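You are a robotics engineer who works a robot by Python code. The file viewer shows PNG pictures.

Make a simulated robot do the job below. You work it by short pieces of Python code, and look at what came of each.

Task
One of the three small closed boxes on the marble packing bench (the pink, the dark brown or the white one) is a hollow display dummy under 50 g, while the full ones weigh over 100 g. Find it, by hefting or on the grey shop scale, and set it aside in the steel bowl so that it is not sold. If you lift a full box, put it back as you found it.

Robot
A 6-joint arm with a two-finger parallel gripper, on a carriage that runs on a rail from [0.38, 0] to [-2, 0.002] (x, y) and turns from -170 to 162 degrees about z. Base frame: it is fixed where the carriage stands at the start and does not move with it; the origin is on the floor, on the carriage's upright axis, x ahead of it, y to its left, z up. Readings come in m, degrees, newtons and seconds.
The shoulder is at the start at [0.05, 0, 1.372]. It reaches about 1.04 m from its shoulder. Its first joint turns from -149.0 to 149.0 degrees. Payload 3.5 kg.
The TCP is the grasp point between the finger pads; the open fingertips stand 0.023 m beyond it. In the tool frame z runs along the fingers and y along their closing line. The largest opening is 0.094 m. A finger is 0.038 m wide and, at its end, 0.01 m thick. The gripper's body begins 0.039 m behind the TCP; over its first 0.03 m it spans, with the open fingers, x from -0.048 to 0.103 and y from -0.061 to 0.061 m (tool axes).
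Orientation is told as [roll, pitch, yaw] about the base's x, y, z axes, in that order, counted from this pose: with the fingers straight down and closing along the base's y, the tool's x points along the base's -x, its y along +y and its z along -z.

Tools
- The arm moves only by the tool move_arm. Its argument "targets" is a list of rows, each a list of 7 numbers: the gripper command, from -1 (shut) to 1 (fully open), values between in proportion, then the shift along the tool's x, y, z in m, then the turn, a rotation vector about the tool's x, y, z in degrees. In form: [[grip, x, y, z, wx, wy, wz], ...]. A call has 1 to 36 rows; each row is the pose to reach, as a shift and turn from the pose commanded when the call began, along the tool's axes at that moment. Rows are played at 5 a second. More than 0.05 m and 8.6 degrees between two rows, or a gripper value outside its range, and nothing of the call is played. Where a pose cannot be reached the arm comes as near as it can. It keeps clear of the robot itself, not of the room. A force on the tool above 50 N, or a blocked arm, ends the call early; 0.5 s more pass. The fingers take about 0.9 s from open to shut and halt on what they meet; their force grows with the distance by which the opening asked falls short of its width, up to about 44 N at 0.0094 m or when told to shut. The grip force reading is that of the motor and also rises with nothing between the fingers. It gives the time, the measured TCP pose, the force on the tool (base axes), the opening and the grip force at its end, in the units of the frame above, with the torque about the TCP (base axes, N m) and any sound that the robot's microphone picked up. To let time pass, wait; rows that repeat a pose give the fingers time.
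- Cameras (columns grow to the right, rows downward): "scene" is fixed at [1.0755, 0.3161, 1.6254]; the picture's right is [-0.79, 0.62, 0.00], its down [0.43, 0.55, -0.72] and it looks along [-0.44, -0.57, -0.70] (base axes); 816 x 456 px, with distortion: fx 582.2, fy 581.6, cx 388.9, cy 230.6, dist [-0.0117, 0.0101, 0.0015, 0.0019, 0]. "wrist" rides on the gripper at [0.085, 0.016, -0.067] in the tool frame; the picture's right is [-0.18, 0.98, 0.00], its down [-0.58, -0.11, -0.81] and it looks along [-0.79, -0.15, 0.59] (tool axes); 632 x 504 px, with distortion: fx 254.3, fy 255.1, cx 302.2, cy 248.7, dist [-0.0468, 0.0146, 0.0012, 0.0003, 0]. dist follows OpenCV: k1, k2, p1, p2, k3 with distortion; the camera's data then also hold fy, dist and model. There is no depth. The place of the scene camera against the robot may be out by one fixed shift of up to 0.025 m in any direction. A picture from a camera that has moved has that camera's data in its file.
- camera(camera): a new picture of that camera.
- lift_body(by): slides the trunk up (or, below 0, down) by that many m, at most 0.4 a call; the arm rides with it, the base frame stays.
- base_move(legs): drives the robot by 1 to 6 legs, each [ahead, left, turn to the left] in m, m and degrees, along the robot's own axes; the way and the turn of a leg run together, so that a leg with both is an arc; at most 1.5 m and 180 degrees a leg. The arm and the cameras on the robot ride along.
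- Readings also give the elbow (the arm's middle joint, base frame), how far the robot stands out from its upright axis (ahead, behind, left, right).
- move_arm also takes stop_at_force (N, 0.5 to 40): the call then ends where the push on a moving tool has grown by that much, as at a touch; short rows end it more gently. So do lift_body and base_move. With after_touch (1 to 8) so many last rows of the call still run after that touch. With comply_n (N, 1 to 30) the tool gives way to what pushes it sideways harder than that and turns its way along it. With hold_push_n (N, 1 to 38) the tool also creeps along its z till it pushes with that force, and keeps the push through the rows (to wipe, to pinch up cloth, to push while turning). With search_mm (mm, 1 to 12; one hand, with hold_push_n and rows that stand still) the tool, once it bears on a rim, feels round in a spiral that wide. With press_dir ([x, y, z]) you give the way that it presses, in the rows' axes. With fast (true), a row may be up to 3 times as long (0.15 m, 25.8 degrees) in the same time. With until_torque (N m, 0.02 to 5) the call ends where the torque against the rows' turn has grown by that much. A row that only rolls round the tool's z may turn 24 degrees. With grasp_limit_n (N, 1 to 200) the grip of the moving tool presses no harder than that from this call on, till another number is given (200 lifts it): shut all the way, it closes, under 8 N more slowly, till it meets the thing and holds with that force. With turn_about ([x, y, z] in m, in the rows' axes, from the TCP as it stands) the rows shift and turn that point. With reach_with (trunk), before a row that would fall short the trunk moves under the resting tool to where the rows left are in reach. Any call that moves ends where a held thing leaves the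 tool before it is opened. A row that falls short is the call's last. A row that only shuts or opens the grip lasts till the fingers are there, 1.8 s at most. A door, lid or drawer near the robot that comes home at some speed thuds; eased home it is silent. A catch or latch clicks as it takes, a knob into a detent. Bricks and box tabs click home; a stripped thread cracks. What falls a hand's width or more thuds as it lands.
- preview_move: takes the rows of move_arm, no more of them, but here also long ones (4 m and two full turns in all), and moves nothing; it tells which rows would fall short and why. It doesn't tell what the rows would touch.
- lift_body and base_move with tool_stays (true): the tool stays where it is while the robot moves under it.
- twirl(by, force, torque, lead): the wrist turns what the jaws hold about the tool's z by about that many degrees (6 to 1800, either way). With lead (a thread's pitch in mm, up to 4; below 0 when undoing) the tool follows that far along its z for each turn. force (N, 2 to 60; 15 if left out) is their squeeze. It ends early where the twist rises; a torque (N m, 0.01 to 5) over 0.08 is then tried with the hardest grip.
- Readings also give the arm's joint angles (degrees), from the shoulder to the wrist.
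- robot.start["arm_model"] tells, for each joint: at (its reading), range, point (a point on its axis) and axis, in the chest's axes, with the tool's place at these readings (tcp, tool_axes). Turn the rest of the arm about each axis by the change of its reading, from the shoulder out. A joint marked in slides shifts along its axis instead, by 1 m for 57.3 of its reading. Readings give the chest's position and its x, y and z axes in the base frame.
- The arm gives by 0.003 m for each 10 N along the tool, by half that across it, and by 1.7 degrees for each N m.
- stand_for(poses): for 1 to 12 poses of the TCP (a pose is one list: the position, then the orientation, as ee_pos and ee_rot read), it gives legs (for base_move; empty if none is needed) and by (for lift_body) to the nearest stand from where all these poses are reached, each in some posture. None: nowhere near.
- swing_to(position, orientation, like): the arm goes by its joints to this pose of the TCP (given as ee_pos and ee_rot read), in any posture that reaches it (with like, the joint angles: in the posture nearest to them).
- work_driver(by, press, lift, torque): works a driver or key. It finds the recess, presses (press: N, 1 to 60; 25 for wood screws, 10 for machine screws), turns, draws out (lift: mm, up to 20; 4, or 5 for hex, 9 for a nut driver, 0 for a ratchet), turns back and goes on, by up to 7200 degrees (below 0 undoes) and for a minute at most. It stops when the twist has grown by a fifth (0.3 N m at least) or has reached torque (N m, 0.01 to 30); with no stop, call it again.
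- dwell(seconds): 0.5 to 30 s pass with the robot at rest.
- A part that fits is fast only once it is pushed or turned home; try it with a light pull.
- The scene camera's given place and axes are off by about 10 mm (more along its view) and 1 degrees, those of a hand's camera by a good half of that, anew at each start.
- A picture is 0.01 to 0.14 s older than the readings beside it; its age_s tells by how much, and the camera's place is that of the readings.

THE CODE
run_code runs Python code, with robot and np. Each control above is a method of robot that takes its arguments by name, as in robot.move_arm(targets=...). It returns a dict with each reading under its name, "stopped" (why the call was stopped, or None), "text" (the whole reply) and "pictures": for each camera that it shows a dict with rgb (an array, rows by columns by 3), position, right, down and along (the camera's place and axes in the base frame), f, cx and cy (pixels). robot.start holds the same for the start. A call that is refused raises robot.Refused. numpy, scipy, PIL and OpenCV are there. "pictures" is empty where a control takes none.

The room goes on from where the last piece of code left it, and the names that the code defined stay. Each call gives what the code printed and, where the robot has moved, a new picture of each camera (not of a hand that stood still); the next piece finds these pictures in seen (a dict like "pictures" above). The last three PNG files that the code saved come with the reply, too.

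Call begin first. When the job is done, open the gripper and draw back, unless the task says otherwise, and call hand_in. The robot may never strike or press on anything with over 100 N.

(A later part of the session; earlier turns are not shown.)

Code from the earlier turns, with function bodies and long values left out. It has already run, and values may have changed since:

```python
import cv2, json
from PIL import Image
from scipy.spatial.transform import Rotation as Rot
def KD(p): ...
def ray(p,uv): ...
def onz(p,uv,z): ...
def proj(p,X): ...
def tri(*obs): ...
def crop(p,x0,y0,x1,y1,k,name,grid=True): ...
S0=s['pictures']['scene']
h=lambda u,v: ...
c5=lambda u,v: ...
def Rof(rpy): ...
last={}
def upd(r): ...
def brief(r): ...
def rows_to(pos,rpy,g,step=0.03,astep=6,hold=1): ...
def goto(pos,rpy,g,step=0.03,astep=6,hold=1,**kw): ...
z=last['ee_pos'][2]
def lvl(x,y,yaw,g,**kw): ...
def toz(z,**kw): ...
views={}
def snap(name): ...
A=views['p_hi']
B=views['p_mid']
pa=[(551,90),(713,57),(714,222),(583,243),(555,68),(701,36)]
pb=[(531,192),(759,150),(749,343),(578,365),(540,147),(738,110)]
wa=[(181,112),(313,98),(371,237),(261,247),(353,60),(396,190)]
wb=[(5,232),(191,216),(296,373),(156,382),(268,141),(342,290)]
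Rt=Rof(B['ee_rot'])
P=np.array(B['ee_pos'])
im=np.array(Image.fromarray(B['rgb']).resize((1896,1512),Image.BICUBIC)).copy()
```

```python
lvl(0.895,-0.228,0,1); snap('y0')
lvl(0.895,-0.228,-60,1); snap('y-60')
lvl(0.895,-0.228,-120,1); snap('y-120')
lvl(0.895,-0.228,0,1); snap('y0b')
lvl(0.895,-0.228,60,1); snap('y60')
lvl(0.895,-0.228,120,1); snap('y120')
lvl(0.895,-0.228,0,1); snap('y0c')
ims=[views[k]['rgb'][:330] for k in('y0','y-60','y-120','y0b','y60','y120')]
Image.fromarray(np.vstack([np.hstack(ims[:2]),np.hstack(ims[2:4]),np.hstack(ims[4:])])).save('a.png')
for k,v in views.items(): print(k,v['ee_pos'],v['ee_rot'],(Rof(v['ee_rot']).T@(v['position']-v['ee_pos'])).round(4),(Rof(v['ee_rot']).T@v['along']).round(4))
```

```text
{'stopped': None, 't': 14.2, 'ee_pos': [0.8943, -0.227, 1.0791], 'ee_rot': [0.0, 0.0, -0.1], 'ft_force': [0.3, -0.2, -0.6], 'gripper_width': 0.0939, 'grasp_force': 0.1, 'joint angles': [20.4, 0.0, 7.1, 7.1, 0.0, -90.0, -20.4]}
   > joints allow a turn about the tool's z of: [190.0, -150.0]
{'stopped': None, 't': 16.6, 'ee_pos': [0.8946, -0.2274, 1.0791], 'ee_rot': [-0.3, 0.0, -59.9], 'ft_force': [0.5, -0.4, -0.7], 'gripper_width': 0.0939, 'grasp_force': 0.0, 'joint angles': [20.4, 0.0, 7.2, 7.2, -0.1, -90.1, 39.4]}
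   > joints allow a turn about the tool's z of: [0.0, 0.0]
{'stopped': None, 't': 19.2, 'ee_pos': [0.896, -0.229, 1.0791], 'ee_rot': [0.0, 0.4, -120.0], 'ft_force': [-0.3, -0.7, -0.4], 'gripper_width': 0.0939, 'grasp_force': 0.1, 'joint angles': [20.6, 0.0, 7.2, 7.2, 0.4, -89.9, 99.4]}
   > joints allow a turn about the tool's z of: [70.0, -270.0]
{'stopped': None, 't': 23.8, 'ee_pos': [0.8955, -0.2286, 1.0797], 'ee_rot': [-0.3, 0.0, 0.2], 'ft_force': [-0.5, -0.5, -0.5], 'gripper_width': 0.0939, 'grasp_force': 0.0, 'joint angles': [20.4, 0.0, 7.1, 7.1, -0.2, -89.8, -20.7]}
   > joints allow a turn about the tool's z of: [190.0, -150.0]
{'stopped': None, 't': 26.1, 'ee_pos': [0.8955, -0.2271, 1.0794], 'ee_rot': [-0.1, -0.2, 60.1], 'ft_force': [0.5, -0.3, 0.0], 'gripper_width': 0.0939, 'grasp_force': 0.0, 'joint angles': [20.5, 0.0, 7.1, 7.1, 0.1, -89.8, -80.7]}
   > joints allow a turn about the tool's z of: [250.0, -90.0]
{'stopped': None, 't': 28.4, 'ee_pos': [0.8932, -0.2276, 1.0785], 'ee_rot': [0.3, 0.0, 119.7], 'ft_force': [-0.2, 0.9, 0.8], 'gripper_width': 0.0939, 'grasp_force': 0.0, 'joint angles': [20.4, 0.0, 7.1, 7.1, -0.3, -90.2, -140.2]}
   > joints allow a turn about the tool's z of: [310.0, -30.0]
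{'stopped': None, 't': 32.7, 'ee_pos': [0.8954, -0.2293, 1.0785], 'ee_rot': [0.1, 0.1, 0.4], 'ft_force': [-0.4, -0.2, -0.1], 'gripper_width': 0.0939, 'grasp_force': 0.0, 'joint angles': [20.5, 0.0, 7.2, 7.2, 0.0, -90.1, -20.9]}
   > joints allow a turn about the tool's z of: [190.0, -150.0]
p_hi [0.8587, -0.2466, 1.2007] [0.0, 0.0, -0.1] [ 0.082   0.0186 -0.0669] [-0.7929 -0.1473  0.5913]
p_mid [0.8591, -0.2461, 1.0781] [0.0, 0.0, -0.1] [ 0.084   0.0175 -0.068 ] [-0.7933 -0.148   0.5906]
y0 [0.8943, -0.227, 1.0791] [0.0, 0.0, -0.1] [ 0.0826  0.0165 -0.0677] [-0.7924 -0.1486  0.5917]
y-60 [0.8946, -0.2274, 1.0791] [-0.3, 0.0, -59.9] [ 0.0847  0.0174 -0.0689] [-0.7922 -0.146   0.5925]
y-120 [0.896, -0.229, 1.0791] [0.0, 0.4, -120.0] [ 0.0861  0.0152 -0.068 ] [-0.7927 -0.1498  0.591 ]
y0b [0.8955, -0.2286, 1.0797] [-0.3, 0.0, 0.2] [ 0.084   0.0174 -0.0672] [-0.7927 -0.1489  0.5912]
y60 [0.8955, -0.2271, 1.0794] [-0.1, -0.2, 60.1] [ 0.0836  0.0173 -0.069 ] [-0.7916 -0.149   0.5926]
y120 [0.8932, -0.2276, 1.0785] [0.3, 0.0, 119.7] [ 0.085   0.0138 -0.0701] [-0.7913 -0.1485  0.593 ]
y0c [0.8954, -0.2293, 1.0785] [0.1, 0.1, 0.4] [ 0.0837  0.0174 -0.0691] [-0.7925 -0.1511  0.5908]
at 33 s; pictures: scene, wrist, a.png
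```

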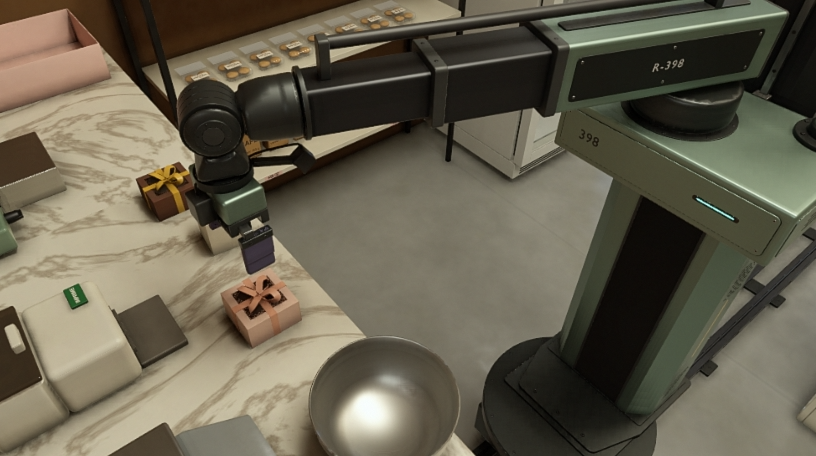

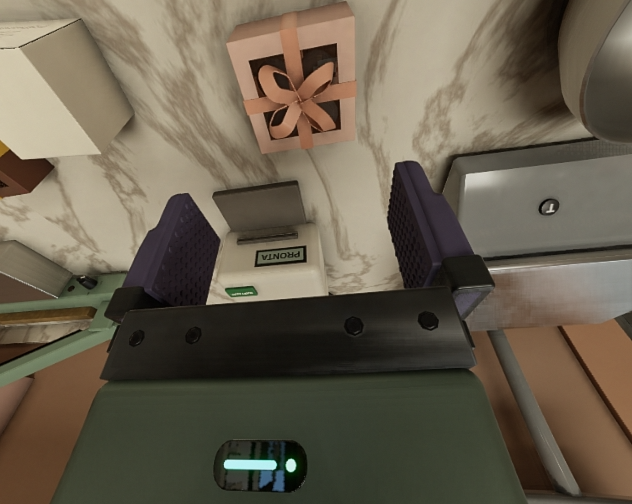

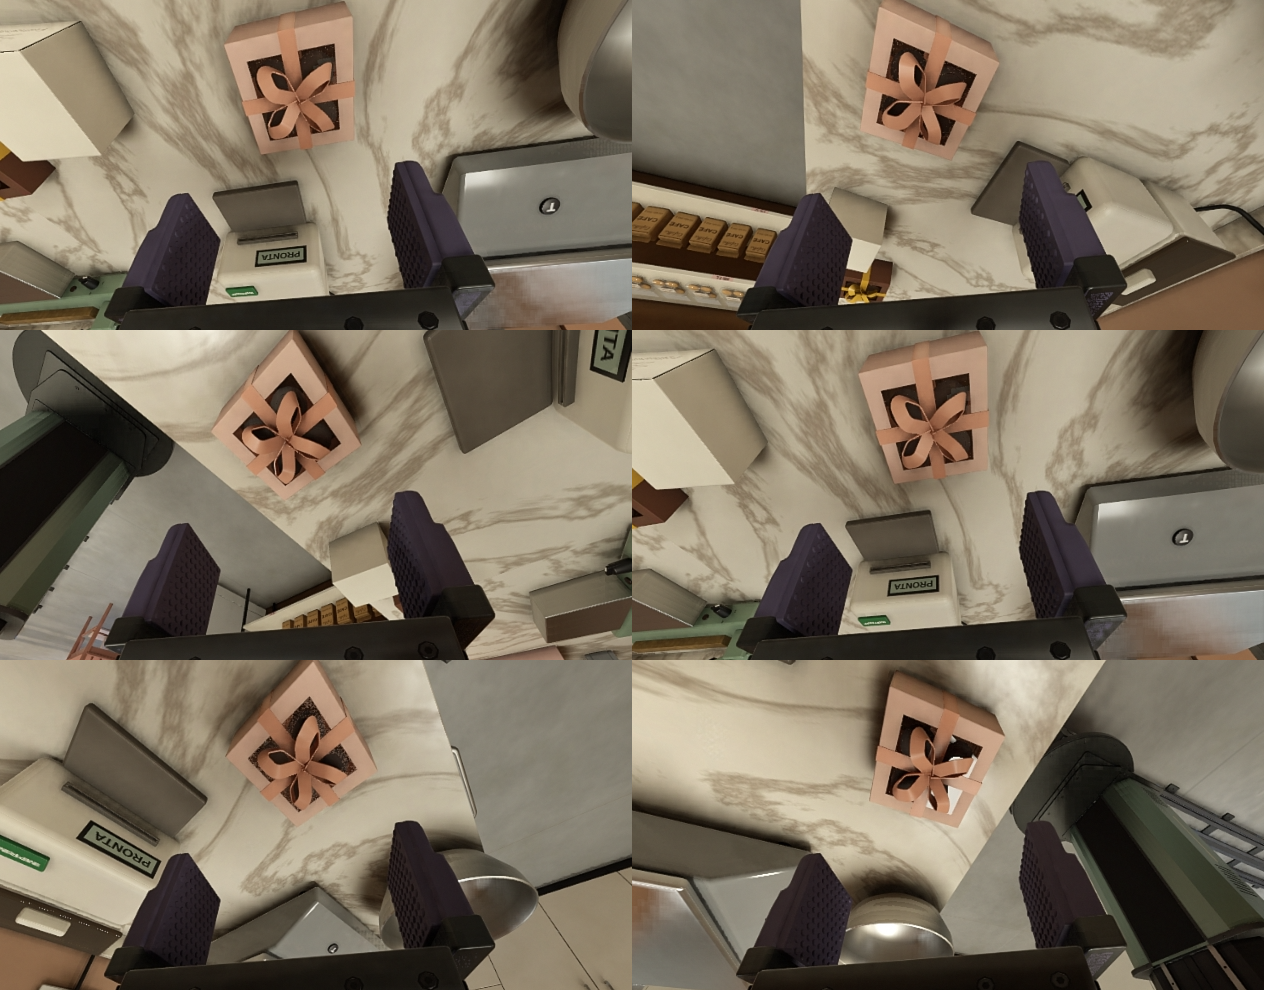

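```python
ks=['y0','y-60','y-120','y0b','y60','y120']
t=[np.array(Image.fromarray(views[k]['rgb'][0:180,205:385]).resize((720,720),Image.BICUBIC)) for k in ks]
Image.fromarray(np.hstack(t[0:2])).save('a.png');Image.fromarray(np.hstack(t[2:4])).save('b.png');Image.fromarray(np.hstack(t[4:6])).save('c.png')
```

```text
at 33 s; pictures: a.png, b.png, c.png
```

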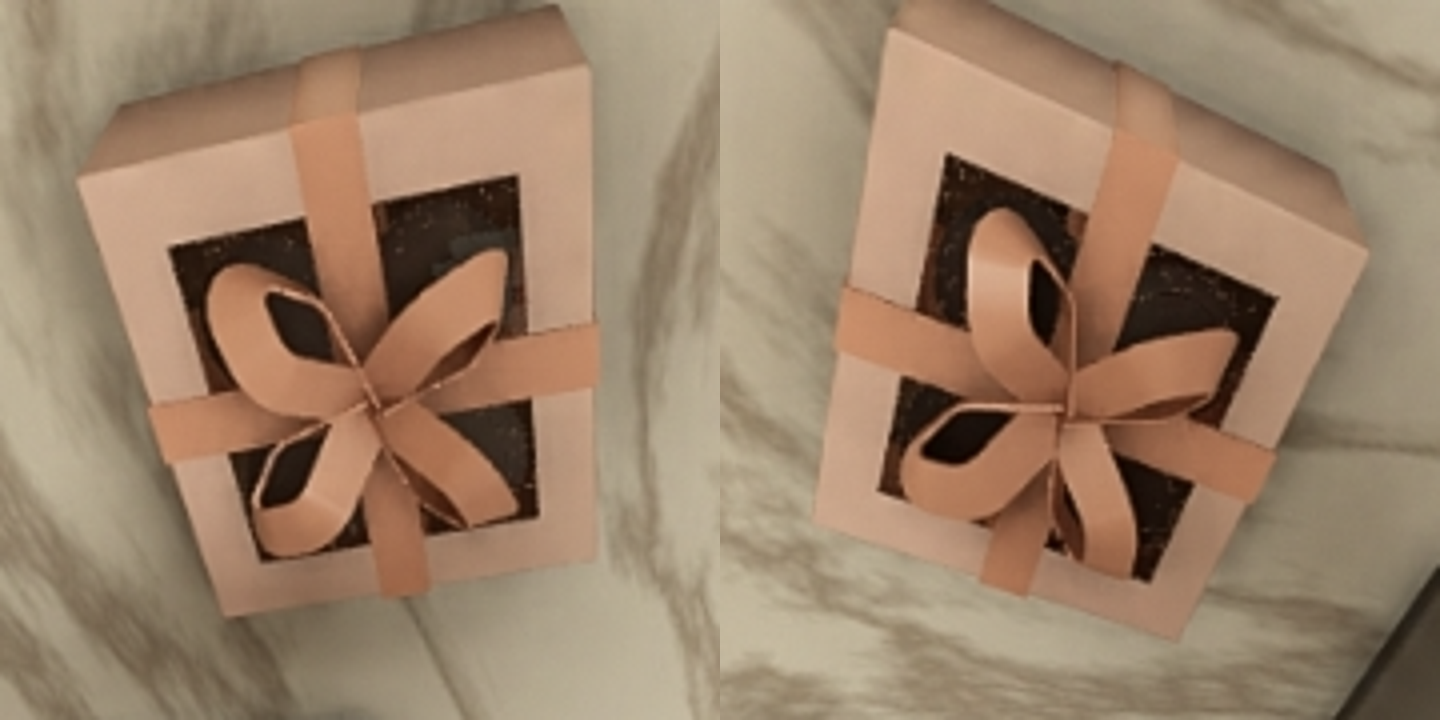

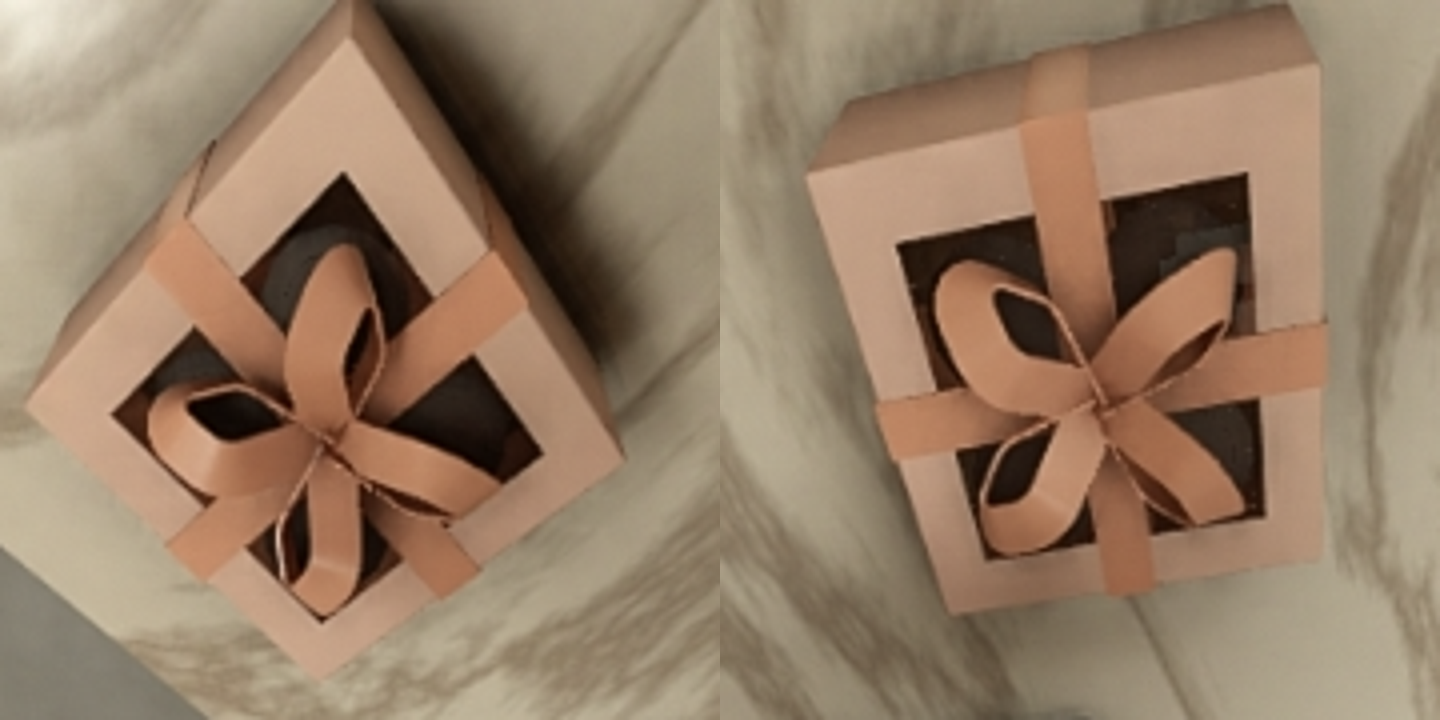

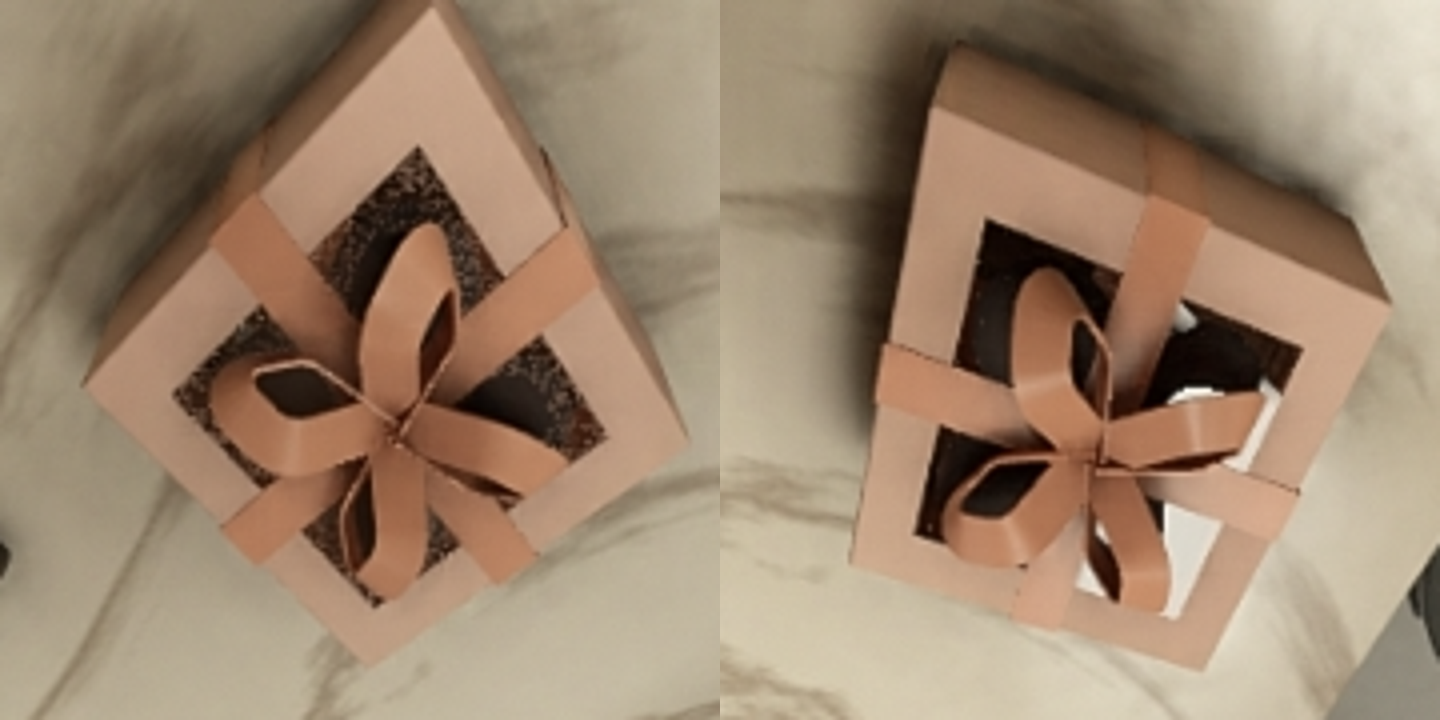

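```python
from scipy.optimize import least_squares
c4=lambda u,v:(205+(u%720)/4-.5,v/4-.5)
raw={'y0':[(78,180),(589,66),(597,560),(225,617)],
'y-60':[(890,29),(1369,251),(1178,641),(814,522)],
'y-120':[(350,37),(625,458),(321,681),(25,407)],
'y0b':[(806,176),(1319,64),(1323,559),(951,613)],
'y60':[(433,5),(689,444),(369,668),(82,385)],
'y120':[(932,104),(1391,304),(1203,671),(850,563)]}
X0=np.array([[.8532,-.2714,.94],[.8563,-.1862,.94],[.9388,-.1882,.94],[.9372,-.2727,.94],
 [.8182,-.4496,.97],[.8266,-.3823,.97],[.8945,-.3911,.97],[.887,-.4611,.97],[.8267,-.384,.9],[.8979,-.3966,.9],[.8557,-.2732,.9],[.8554,-.1874,.9]])
obs=[]
for k,l in raw.items():
    q=proj(views[k],X0[:4])
    for uv in l:
        uv=np.array(c4(*uv)); obs.append((k,int(np.argmin(np.linalg.norm(q-uv,axis=1))),uv))
for k,lp,lw in(('p_hi',pa,wa),('p_mid',pb,wb)):
    for i,uv in zip([0,1,2,3,10,11],lp): obs.append((k,i,np.array(h(*uv))))
    for i,uv in enumerate(lw): obs.append((k,4+i,np.array(h(*uv))))
for i,uv in((10,(120,105)),(11,(556,3))): obs.append(('y0',i,np.array(c4(*uv))))
vk=list(raw)+['p_hi','p_mid']
def corr(p,m,e=np.zeros(6)):
    R=np.array([p['right'],p['down'],p['along']]).T
    q=dict(p); q['position']=np.array(p['position'])+R@m[:3]+e[:3]
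    R2=Rot.from_rotvec(e[3:]).as_matrix()@R@Rot.from_rotvec(m[3:]).as_matrix()
    q['right'],q['down'],q['along']=R2.T; return q
def res(v):
    m=v[:6];X=v[6:42].reshape(-1,3);E=v[42:].reshape(-1,6)
    cs={k:corr(views[k],m,E[i]) for i,k in enumerate(vk)}
    o=[(proj(cs[k],X[i])[0]-uv)/0.5 for k,i,uv in obs]
    return np.concatenate(o+[m[:3]/.005,m[3:]/.01,(E[:,:3]/.0008).ravel(),(E[:,3:]/.002).ravel()])
sol=least_squares(res,np.concatenate([np.zeros(6),X0.ravel(),np.zeros(6*len(vk))]))
M=sol.x[:6];X=sol.x[6:42].reshape(-1,3)
print(M[:3].round(4),np.degrees(M[3:]).round(2),np.sqrt(np.mean(sol.fun**2)));print(X.round(4))
print('pink',X[:4].mean(0),[np.linalg.norm(X[i]-X[(i+1)%4]).round(4) for i in range(4)],[np.degrees(np.arctan2(*(X[(i+1)%4]-X[i])[1::-1])).round(1) for i in range(4)])
Y=X[4:8];print('white',Y.mean(0),[np.linalg.norm(Y[i]-Y[(i+1)%4]).round(4) for i in range(4)],[np.degrees(np.arctan2(*(Y[(i+1)%4]-Y[i])[1::-1])).round(1) for i in range(4)])
def fing(B,name):
    Rt=Rof(B['ee_rot']);P=np.array(B['ee_pos']);Bc=corr(B,M)
    im=np.array(Image.fromarray(B['rgb']).resize((1896,1512),Image.BICUBIC)).copy()
    for sy in(-1,1):
        pts=[P+Rt@np.array([x,sy*y,zz]) for x,y,zz in[(.019,.047,.023),(-.019,.047,.023),(-.019,.047,-.02),(.019,.047,-.02),(.019,.047,.023),(.019,.057,.023),(.019,.057,-.02)]]
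        q=(proj(Bc,np.array(pts))*3+1).astype(np.int32); cv2.polylines(im,[q],False,(0,255,0),1)
    Image.fromarray(im[400:1100,250:1600]).save(name)
fing(views['y-60'],'a.png')
```

```text
[ 0.0045 -0.0032 -0.004 ] [0.01 0.16 0.04] 0.36881207170393043
[[ 0.8484 -0.2649  0.9421]
 [ 0.8495 -0.1815  0.9424]
 [ 0.933  -0.1826  0.9423]
 [ 0.932  -0.266   0.9419]
 [ 0.8143 -0.4437  0.9694]
 [ 0.8225 -0.3762  0.9683]
 [ 0.8901 -0.3846  0.9693]
 [ 0.8829 -0.4547  0.9671]
 [ 0.8225 -0.3776  0.9   ]
 [ 0.8931 -0.3893  0.8967]
 [ 0.8483 -0.2652  0.8979]
 [ 0.8479 -0.1828  0.9048]]
pink [ 0.89073981 -0.22378076  0.94216873] [np.float64(0.0834), np.float64(0.0835), np.float64(0.0834), np.float64(0.0835)] [np.float64(89.3), np.float64(-0.7), np.float64(-90.7), np.float64(179.2)]
white [ 0.85244309 -0.4148086   0.96853906] [np.float64(0.068), np.float64(0.0681), np.float64(0.0706), np.float64(0.0695)] [np.float64(83.0), np.float64(-7.0), np.float64(-95.9), np.float64(170.9)]
at 33 s; pictures: a.png
```

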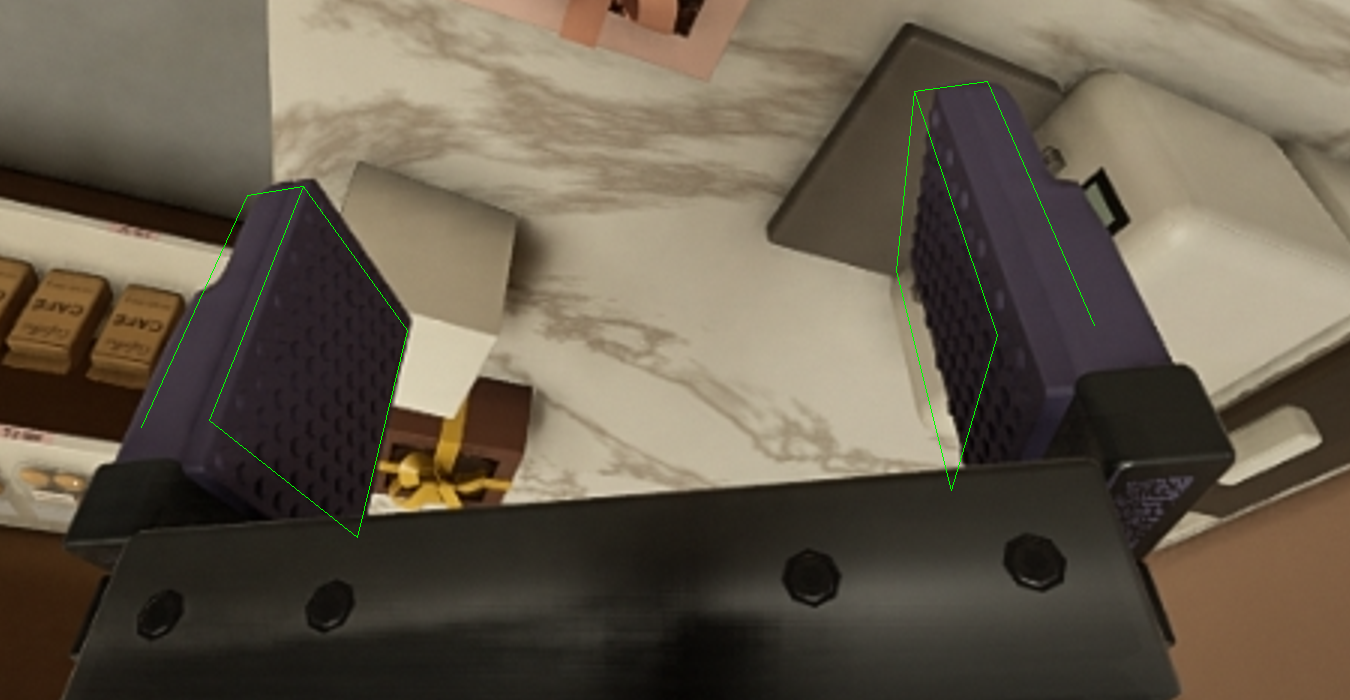

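```python
def weigh(sec=10):
    r=upd(robot.dwell(seconds=sec)); print('mean force',r['mean force'],'width',r['gripper_width'],'grip',r['grasp_force'],'z',r['ee_pos'][2]); return r['mean force']
lvl(0.852,-0.414,-7,1)
snap('w_hi')
toz(1.02)
snap('w_lo')
base_w=weigh(10)
Image.fromarray(views['w_hi']['rgb'][:330]).resize((1580,825),Image.BICUBIC).save('a.png')
Image.fromarray(views['w_lo']['rgb'][:330]).resize((1580,825),Image.BICUBIC).save('b.png')
for k in('w_hi','w_lo'): print(k,(proj(corr(views[k],M),X[4:8])*2.5+.75).round())
```

```text
{'stopped': None, 't': 34.8, 'ee_pos': [0.8504, -0.4128, 1.0783], 'ee_rot': [0.2, -0.1, -7.5], 'ft_force': [0.9, 0.3, -0.7], 'gripper_width': 0.0939, 'grasp_force': 0.0, 'joint angles': [36.2, 0.0, 8.6, 8.6, 0.2, -90.0, -28.8]}
   > joints allow a turn about the tool's z of: [200.0, -140.0]
{'stopped': None, 't': 35.8, 'ee_pos': [0.8513, -0.4132, 1.0206], 'ee_rot': [0.2, -0.1, -7.5], 'ft_force': [0.1, -0.1, -0.3], 'gripper_width': 0.0939, 'grasp_force': 0.0, 'joint angles': [36.2, 0.0, 8.6, 8.6, 0.2, -90.0, -28.8]}
mean force [-0.03, 0.0, 0.04] width 0.0939 grip 0.1 z 1.0206
w_hi [[566. 204.]
 [836. 140.]
 [857. 389.]
 [646. 425.]]
w_lo [[523. 328.]
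 [866. 255.]
 [881. 520.]
 [632. 553.]]
at 46 s; pictures: scene, wrist, a.png, b.png
```

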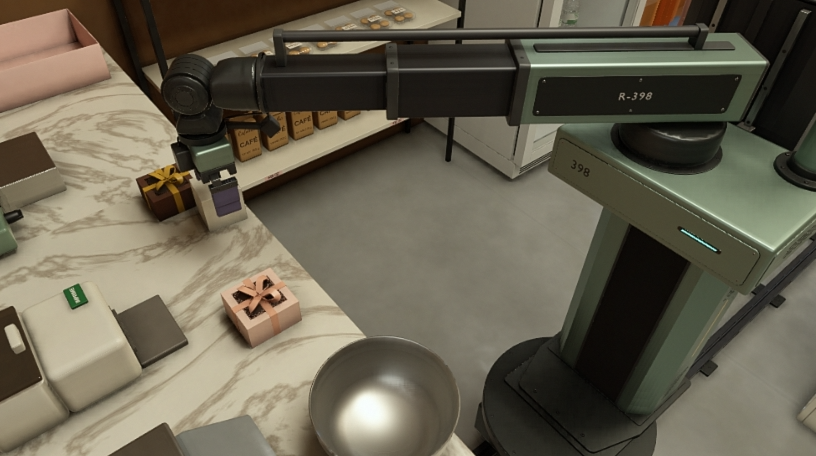

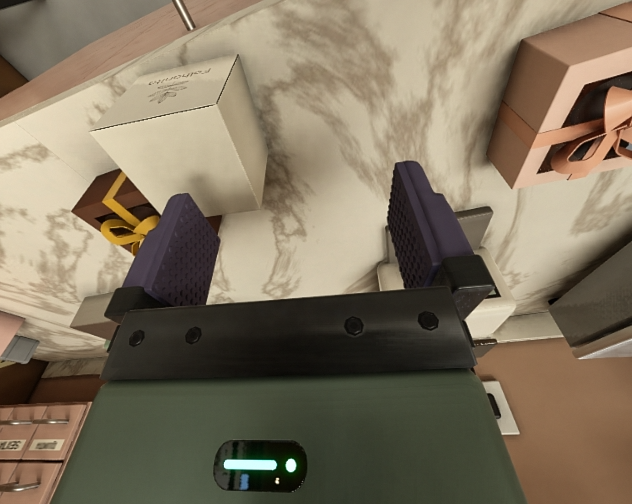

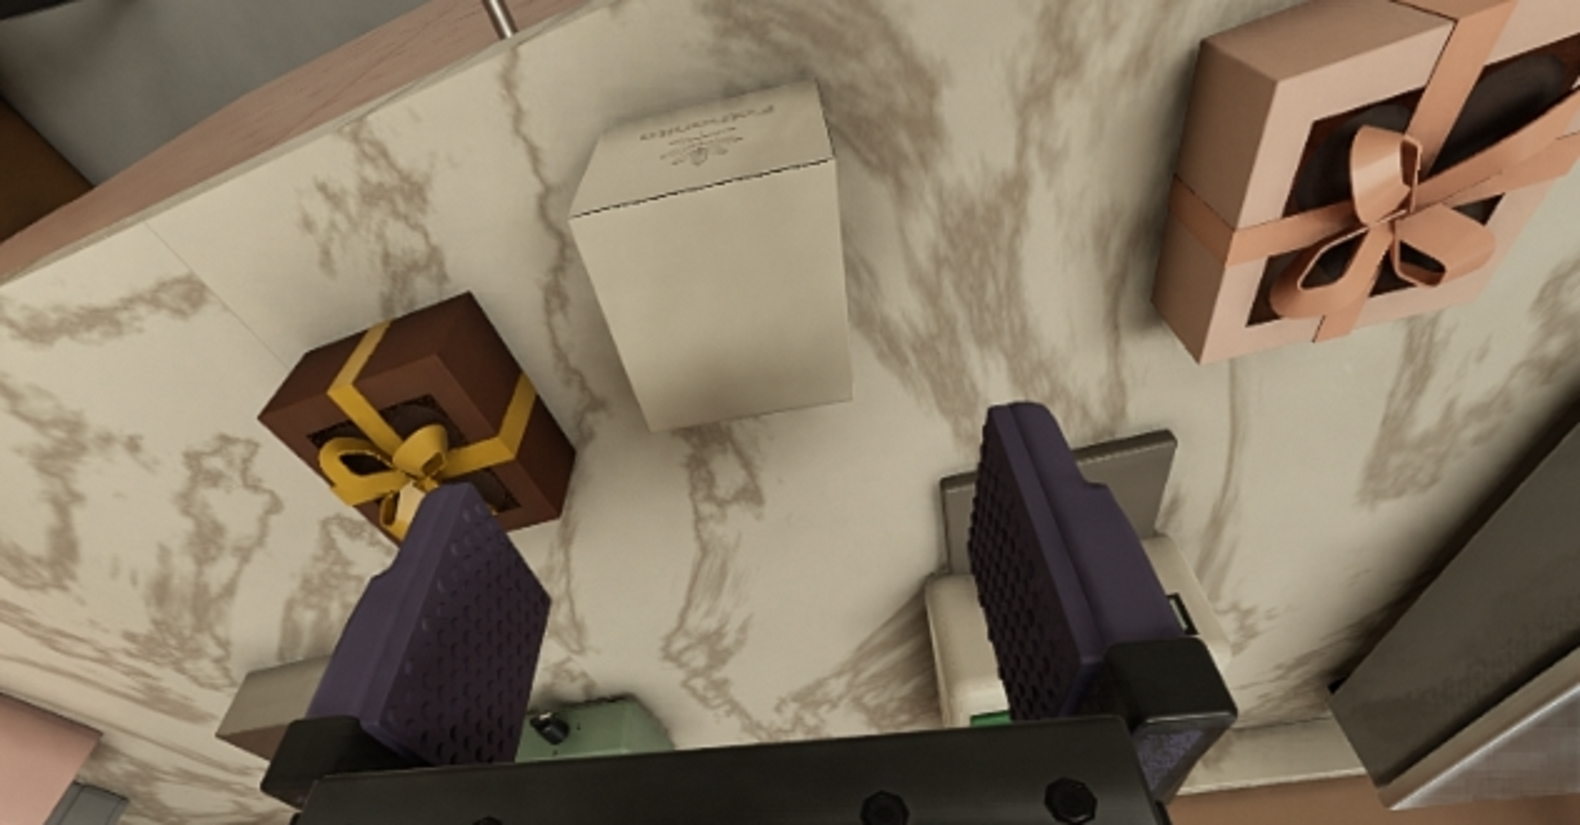

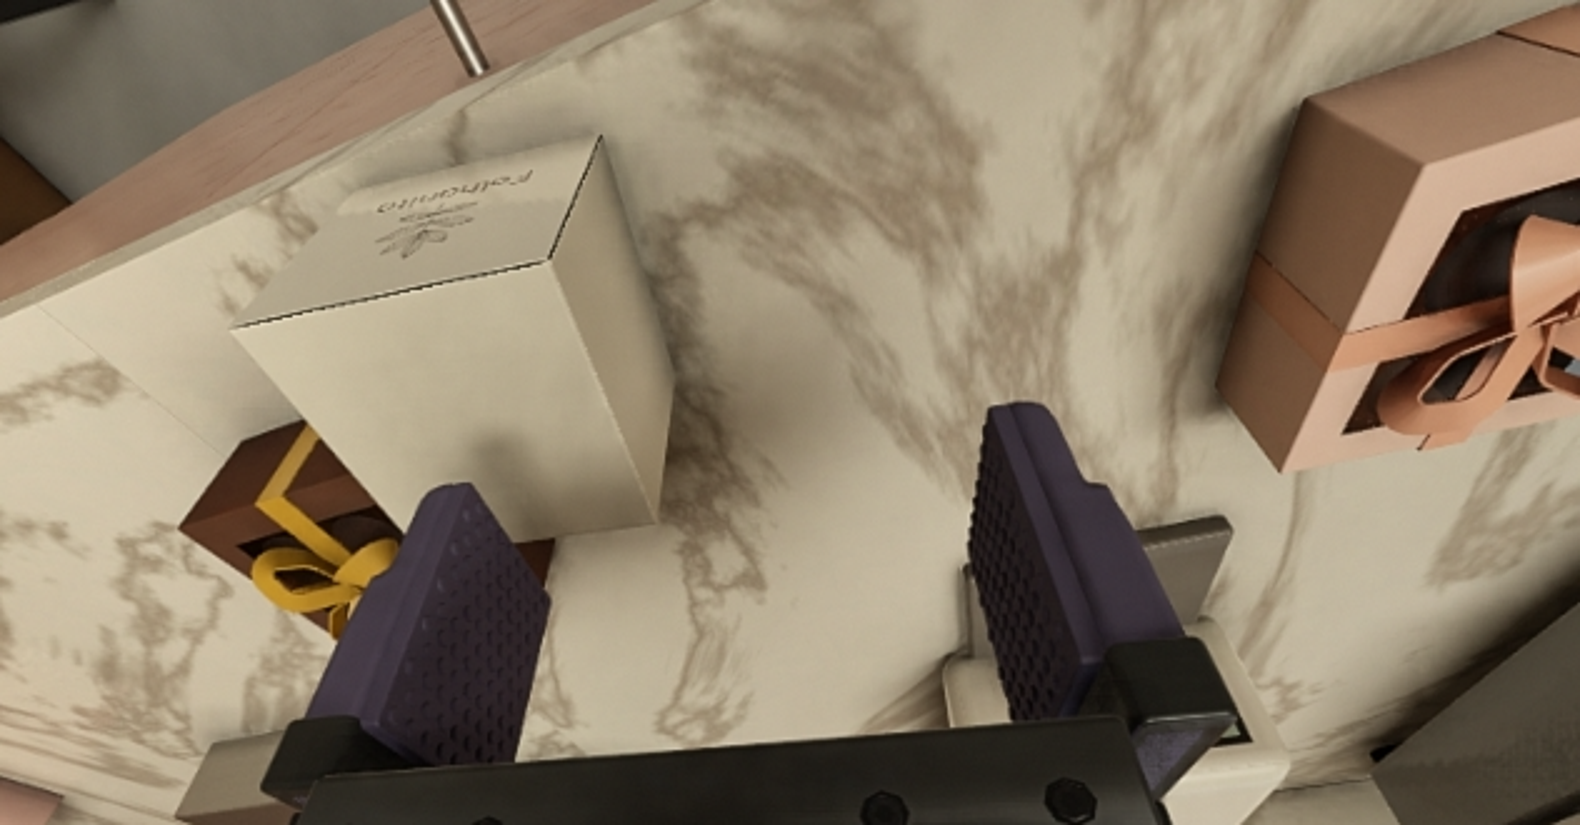

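```python
S2=seen['scene']
snap('w_lo2')
Bc=corr(views['w_lo2'],M)
c25=lambda u,v:(u/2.5-.3,v/2.5-.3)
top=[onz(Bc,c25(*q),.969) for q in[(230,327),(552,260),(657,522)]]
print(np.round(top,4),'centre',((top[0]+top[2])/2).round(4),np.linalg.norm(top[0]-top[1]),np.linalg.norm(top[2]-top[1]),np.degrees(np.arctan2(*(top[2]-top[1])[1::-1])))
print('bottom',[onz(Bc,c25(*q),.9).round(4) for q in[(601,135),(675,385)]])
Hc=corr(views['w_hi'],M)
t0=[onz(Hc,c25(*q),.969) for q in[(571,217),(833,158),(853,398),(650,430)]];print('before',np.round(t0,4),np.mean(t0,0))
print('brown hi',[onz(Hc,c25(*q),.942).round(4) for q in[(258,417),(436,355),(560,517)]],'lo',onz(Bc,c25(179,527),.942))
a=np.array(Image.fromarray(S0['rgb'][130:290,120:300]).resize((720,640),Image.BICUBIC));b=np.array(Image.fromarray(S2['rgb'][130:290,120:300]).resize((720,640),Image.BICUBIC))
Image.fromarray(np.hstack([a,b])).save('a.png')
print(np.abs(views['w_lo2']['rgb'].astype(int)-views['w_lo']['rgb']).mean())
```

```text
[[ 0.7946 -0.5     0.969 ]
 [ 0.8049 -0.4313  0.969 ]
 [ 0.8725 -0.4416  0.969 ]] centre [ 0.8336 -0.4708  0.969 ] 0.06941345211715014 0.06841241969641243 -8.670527279173935
bottom [array([ 0.8045, -0.4324,  0.9   ]), array([ 0.8761, -0.4435,  0.9   ])]
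before [[ 0.8174 -0.4443  0.969 ]
 [ 0.8257 -0.3777  0.969 ]
 [ 0.893  -0.3863  0.969 ]
 [ 0.8838 -0.4536  0.969 ]] [ 0.85499458 -0.41550045  0.969     ]
brown hi [array([ 0.8465, -0.605 ,  0.942 ]), array([ 0.8483, -0.5222,  0.942 ]), array([ 0.9307, -0.5232,  0.942 ])] lo [ 0.84631609 -0.60850239  0.942     ]
7.455616670015404
at 46 s; pictures: a.png
```

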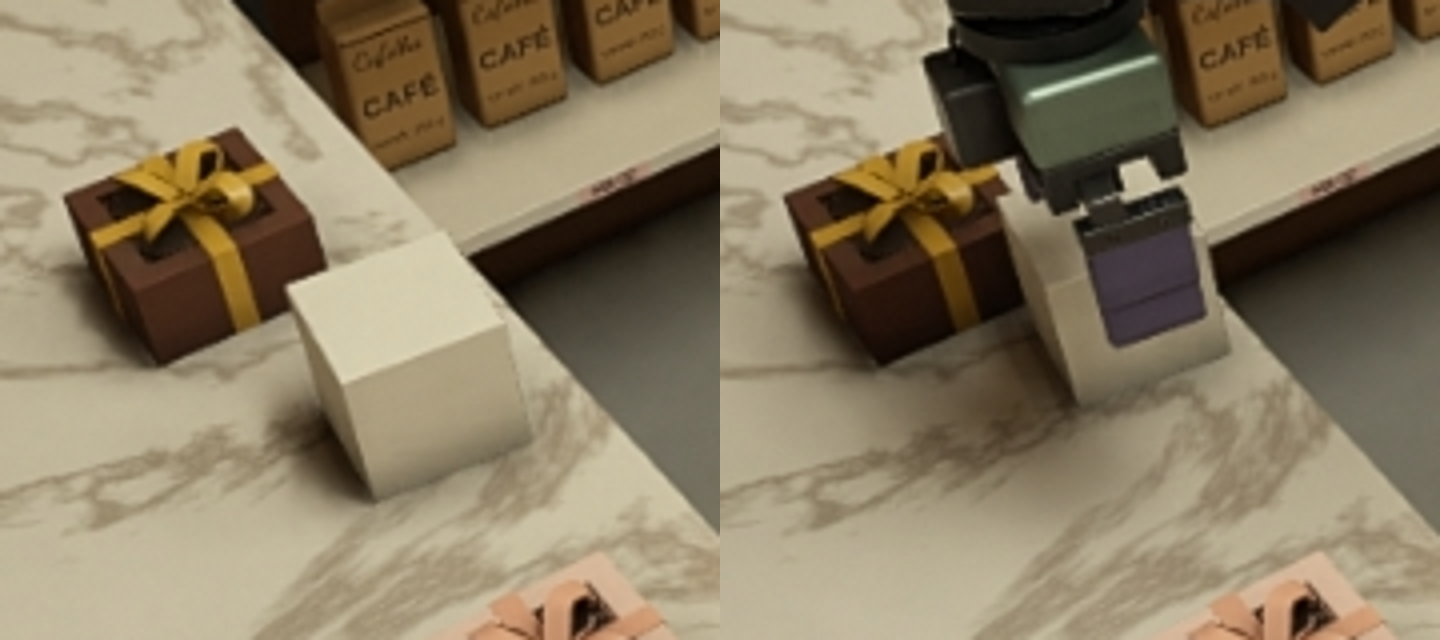

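```python
toz(1.04)
lvl(0.8336,-0.4708,-98.5,1,astep=7)
p=snap('w2')
def box(c,wd,yaw,z0,z1):
    Rz=Rot.from_euler('z',yaw,degrees=True).as_matrix()
    return np.array([np.array([c[0],c[1],z])+Rz@np.array([sx*wd/2,sy*wd/2,0]) for z in(z1,z0) for sx,sy in((-1,-1),(-1,1),(1,1),(1,-1))])
def over(p,boxes,name,k=2.5,H=330):
    pc=corr(p,M)
    im=np.array(Image.fromarray(p['rgb'][:H]).resize((int(632*k),int(H*k)),Image.BICUBIC)).copy()
    for b in boxes:
        for q in (proj(pc,b)+.5)*k-.5:
            if np.all(np.abs(q)<5000): cv2.circle(im,(int(round(q[0])),int(round(q[1]))),3,(0,255,0),-1)
    Image.fromarray(im).save(name)
Bw=box((.8336,-.4708),.0685,-8.5,.9,.969);Bb=box((.889,-.565),.0835,-.7,.9,.942);Bp=box((.8907,-.2238),.0835,-.7,.9,.942)
over(p,[Bw,Bb],'a.png')
```

```text
{'stopped': None, 't': 46.8, 'ee_pos': [0.8518, -0.4133, 1.0407], 'ee_rot': [0.2, -0.1, -7.5], 'ft_force': [0.9, 0.4, -0.2], 'gripper_width': 0.0939, 'grasp_force': 0.0, 'joint angles': [36.1, 0.0, 8.6, 8.6, 0.2, -90.0, -28.8]}
{'stopped': None, 't': 50.2, 'ee_pos': [0.8332, -0.4702, 1.0402], 'ee_rot': [0.2, 0.1, -98.4], 'ft_force': [-0.1, -0.3, 0.5], 'gripper_width': 0.0939, 'grasp_force': 0.0, 'joint angles': [40.7, 0.0, 9.2, 9.2, 0.2, -89.9, 57.6]}
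   > joints allow a turn about the tool's z of: [110.0, -230.0]
at 50 s; pictures: scene, wrist, a.png
```

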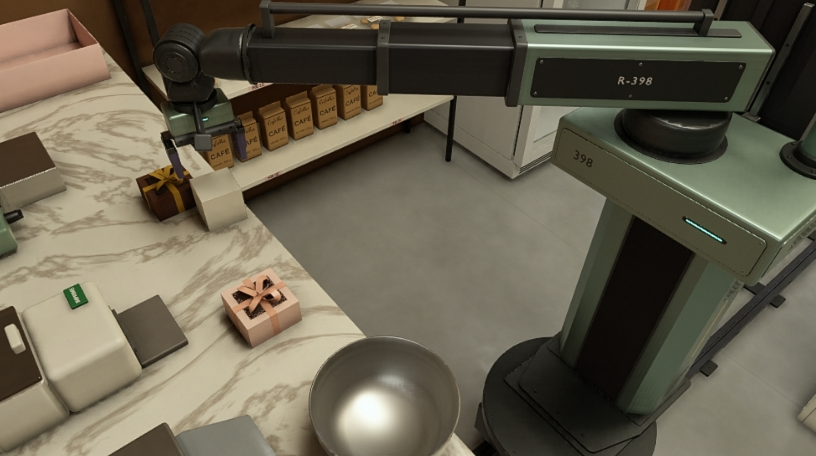

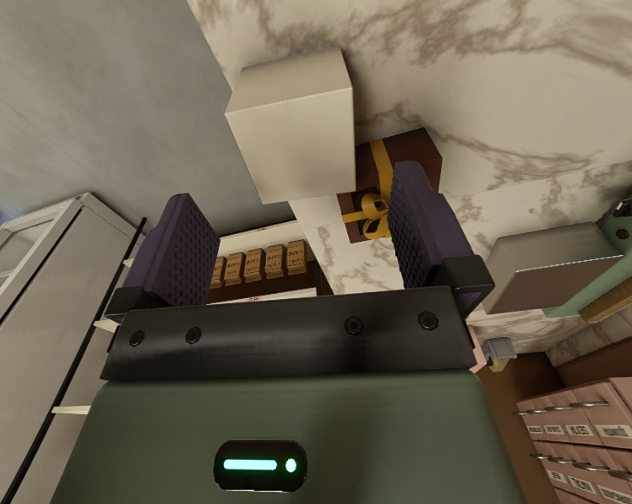

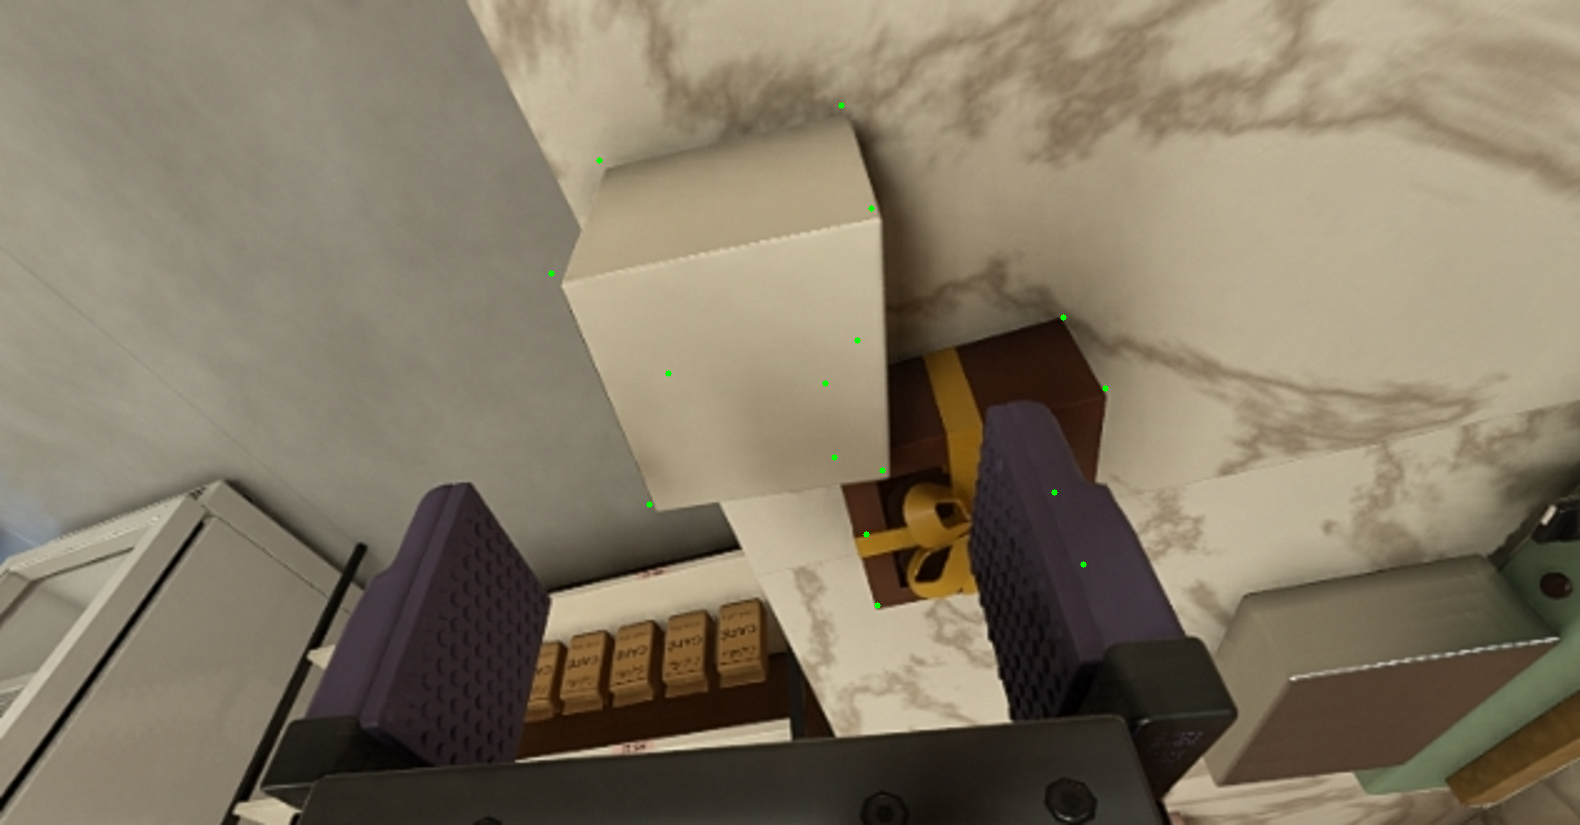

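```python
pc=corr(p,M); tp=np.array([onz(pc,c25(*q),.969) for q in[(562,286),(880,218),(889,476),(657,511)]]); print(tp.round(4),tp.mean(0))
lvl(0.8348,-0.472,-98.5,1)
toz(1.005)
over(snap('w3'),[Bw],'a.png')
```

```text
[[ 0.8056 -0.4351  0.969 ]
 [ 0.8739 -0.4444  0.969 ]
 [ 0.8641 -0.5126  0.969 ]
 [ 0.7955 -0.5031  0.969 ]] [ 0.8347524  -0.47376859  0.969     ]
{'stopped': None, 't': 50.8, 'ee_pos': [0.834, -0.4721, 1.0406], 'ee_rot': [-0.2, -0.4, -98.3], 'ft_force': [-0.5, -0.3, -0.1], 'gripper_width': 0.0939, 'grasp_force': 0.1, 'joint angles': [40.7, 0.0, 9.3, 9.3, -0.3, -89.9, 57.7]}
   > joints allow a turn about the tool's z of: [110.0, -230.0]
{'stopped': None, 't': 51.7, 'ee_pos': [0.8345, -0.4741, 1.0042], 'ee_rot': [-0.2, -0.4, -98.3], 'ft_force': [0.2, -0.3, 0.2], 'gripper_width': 0.0939, 'grasp_force': 0.0, 'joint angles': [40.7, 0.0, 9.3, 9.3, -0.3, -89.9, 57.6]}
at 52 s; pictures: scene, wrist, a.png
```

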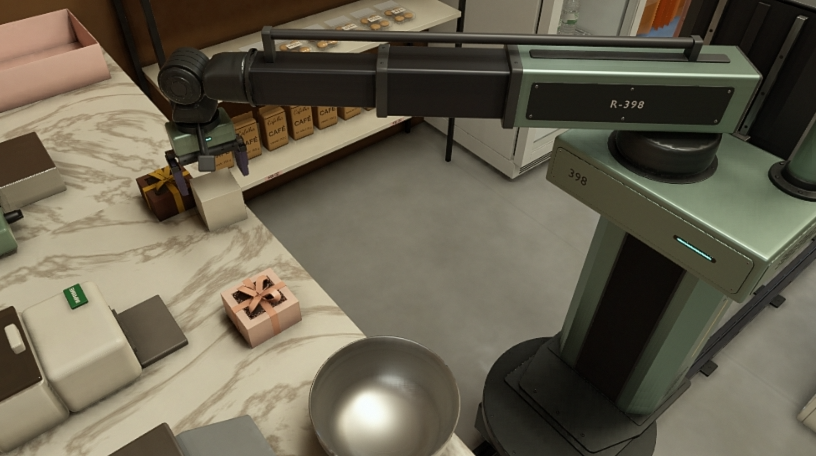

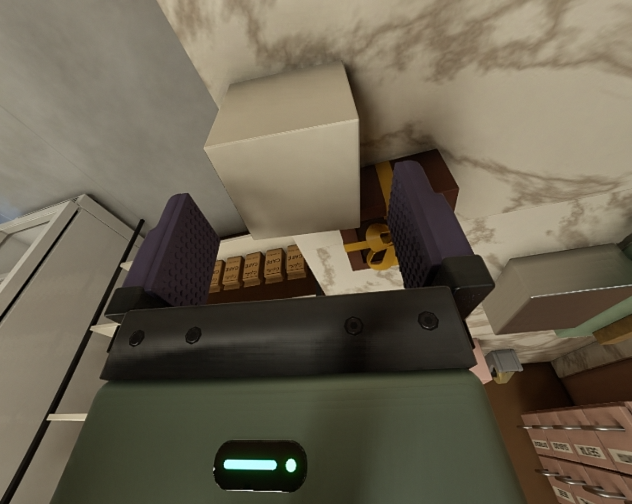

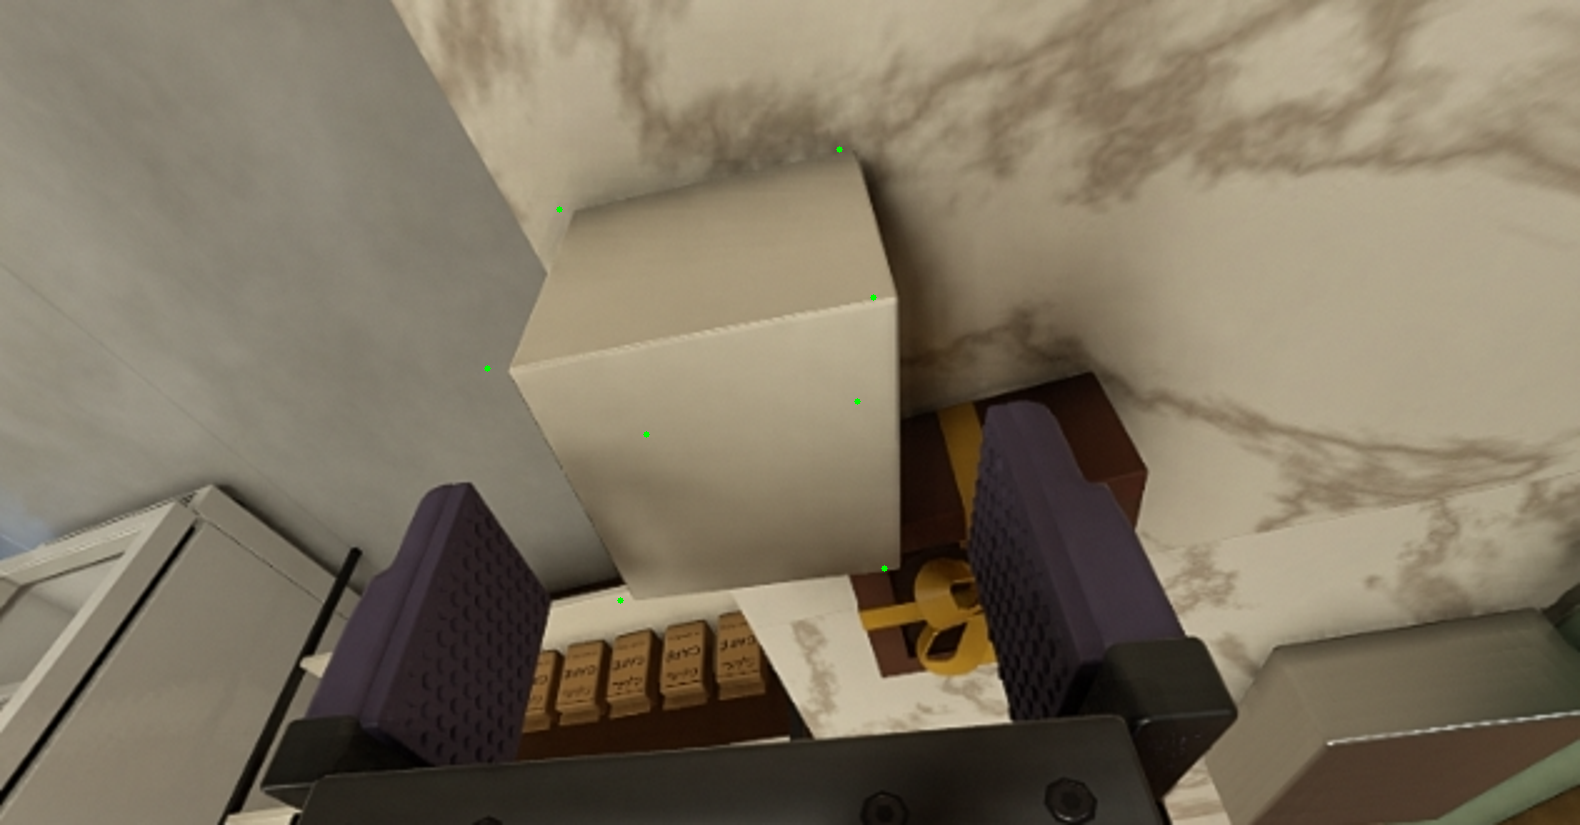

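```python
base_w=weigh(10)
toz(0.947,stop_at_force=4)
```

```text
mean force [0.05, 0.04, 0.0] width 0.0939 grip 0.0 z 1.004
{'stopped': None, 't': 65.7, 'ee_pos': [0.835, -0.4732, 0.9472], 'ee_rot': [-0.2, -0.4, -98.3], 'ft_force': [0.0, 1.1, -0.6], 'gripper_width': 0.0939, 'grasp_force': 0.1, 'joint angles': [40.6, 0.0, 9.3, 9.3, -0.3, -89.9, 57.7]}
at 66 s; pictures: scene, wrist
```

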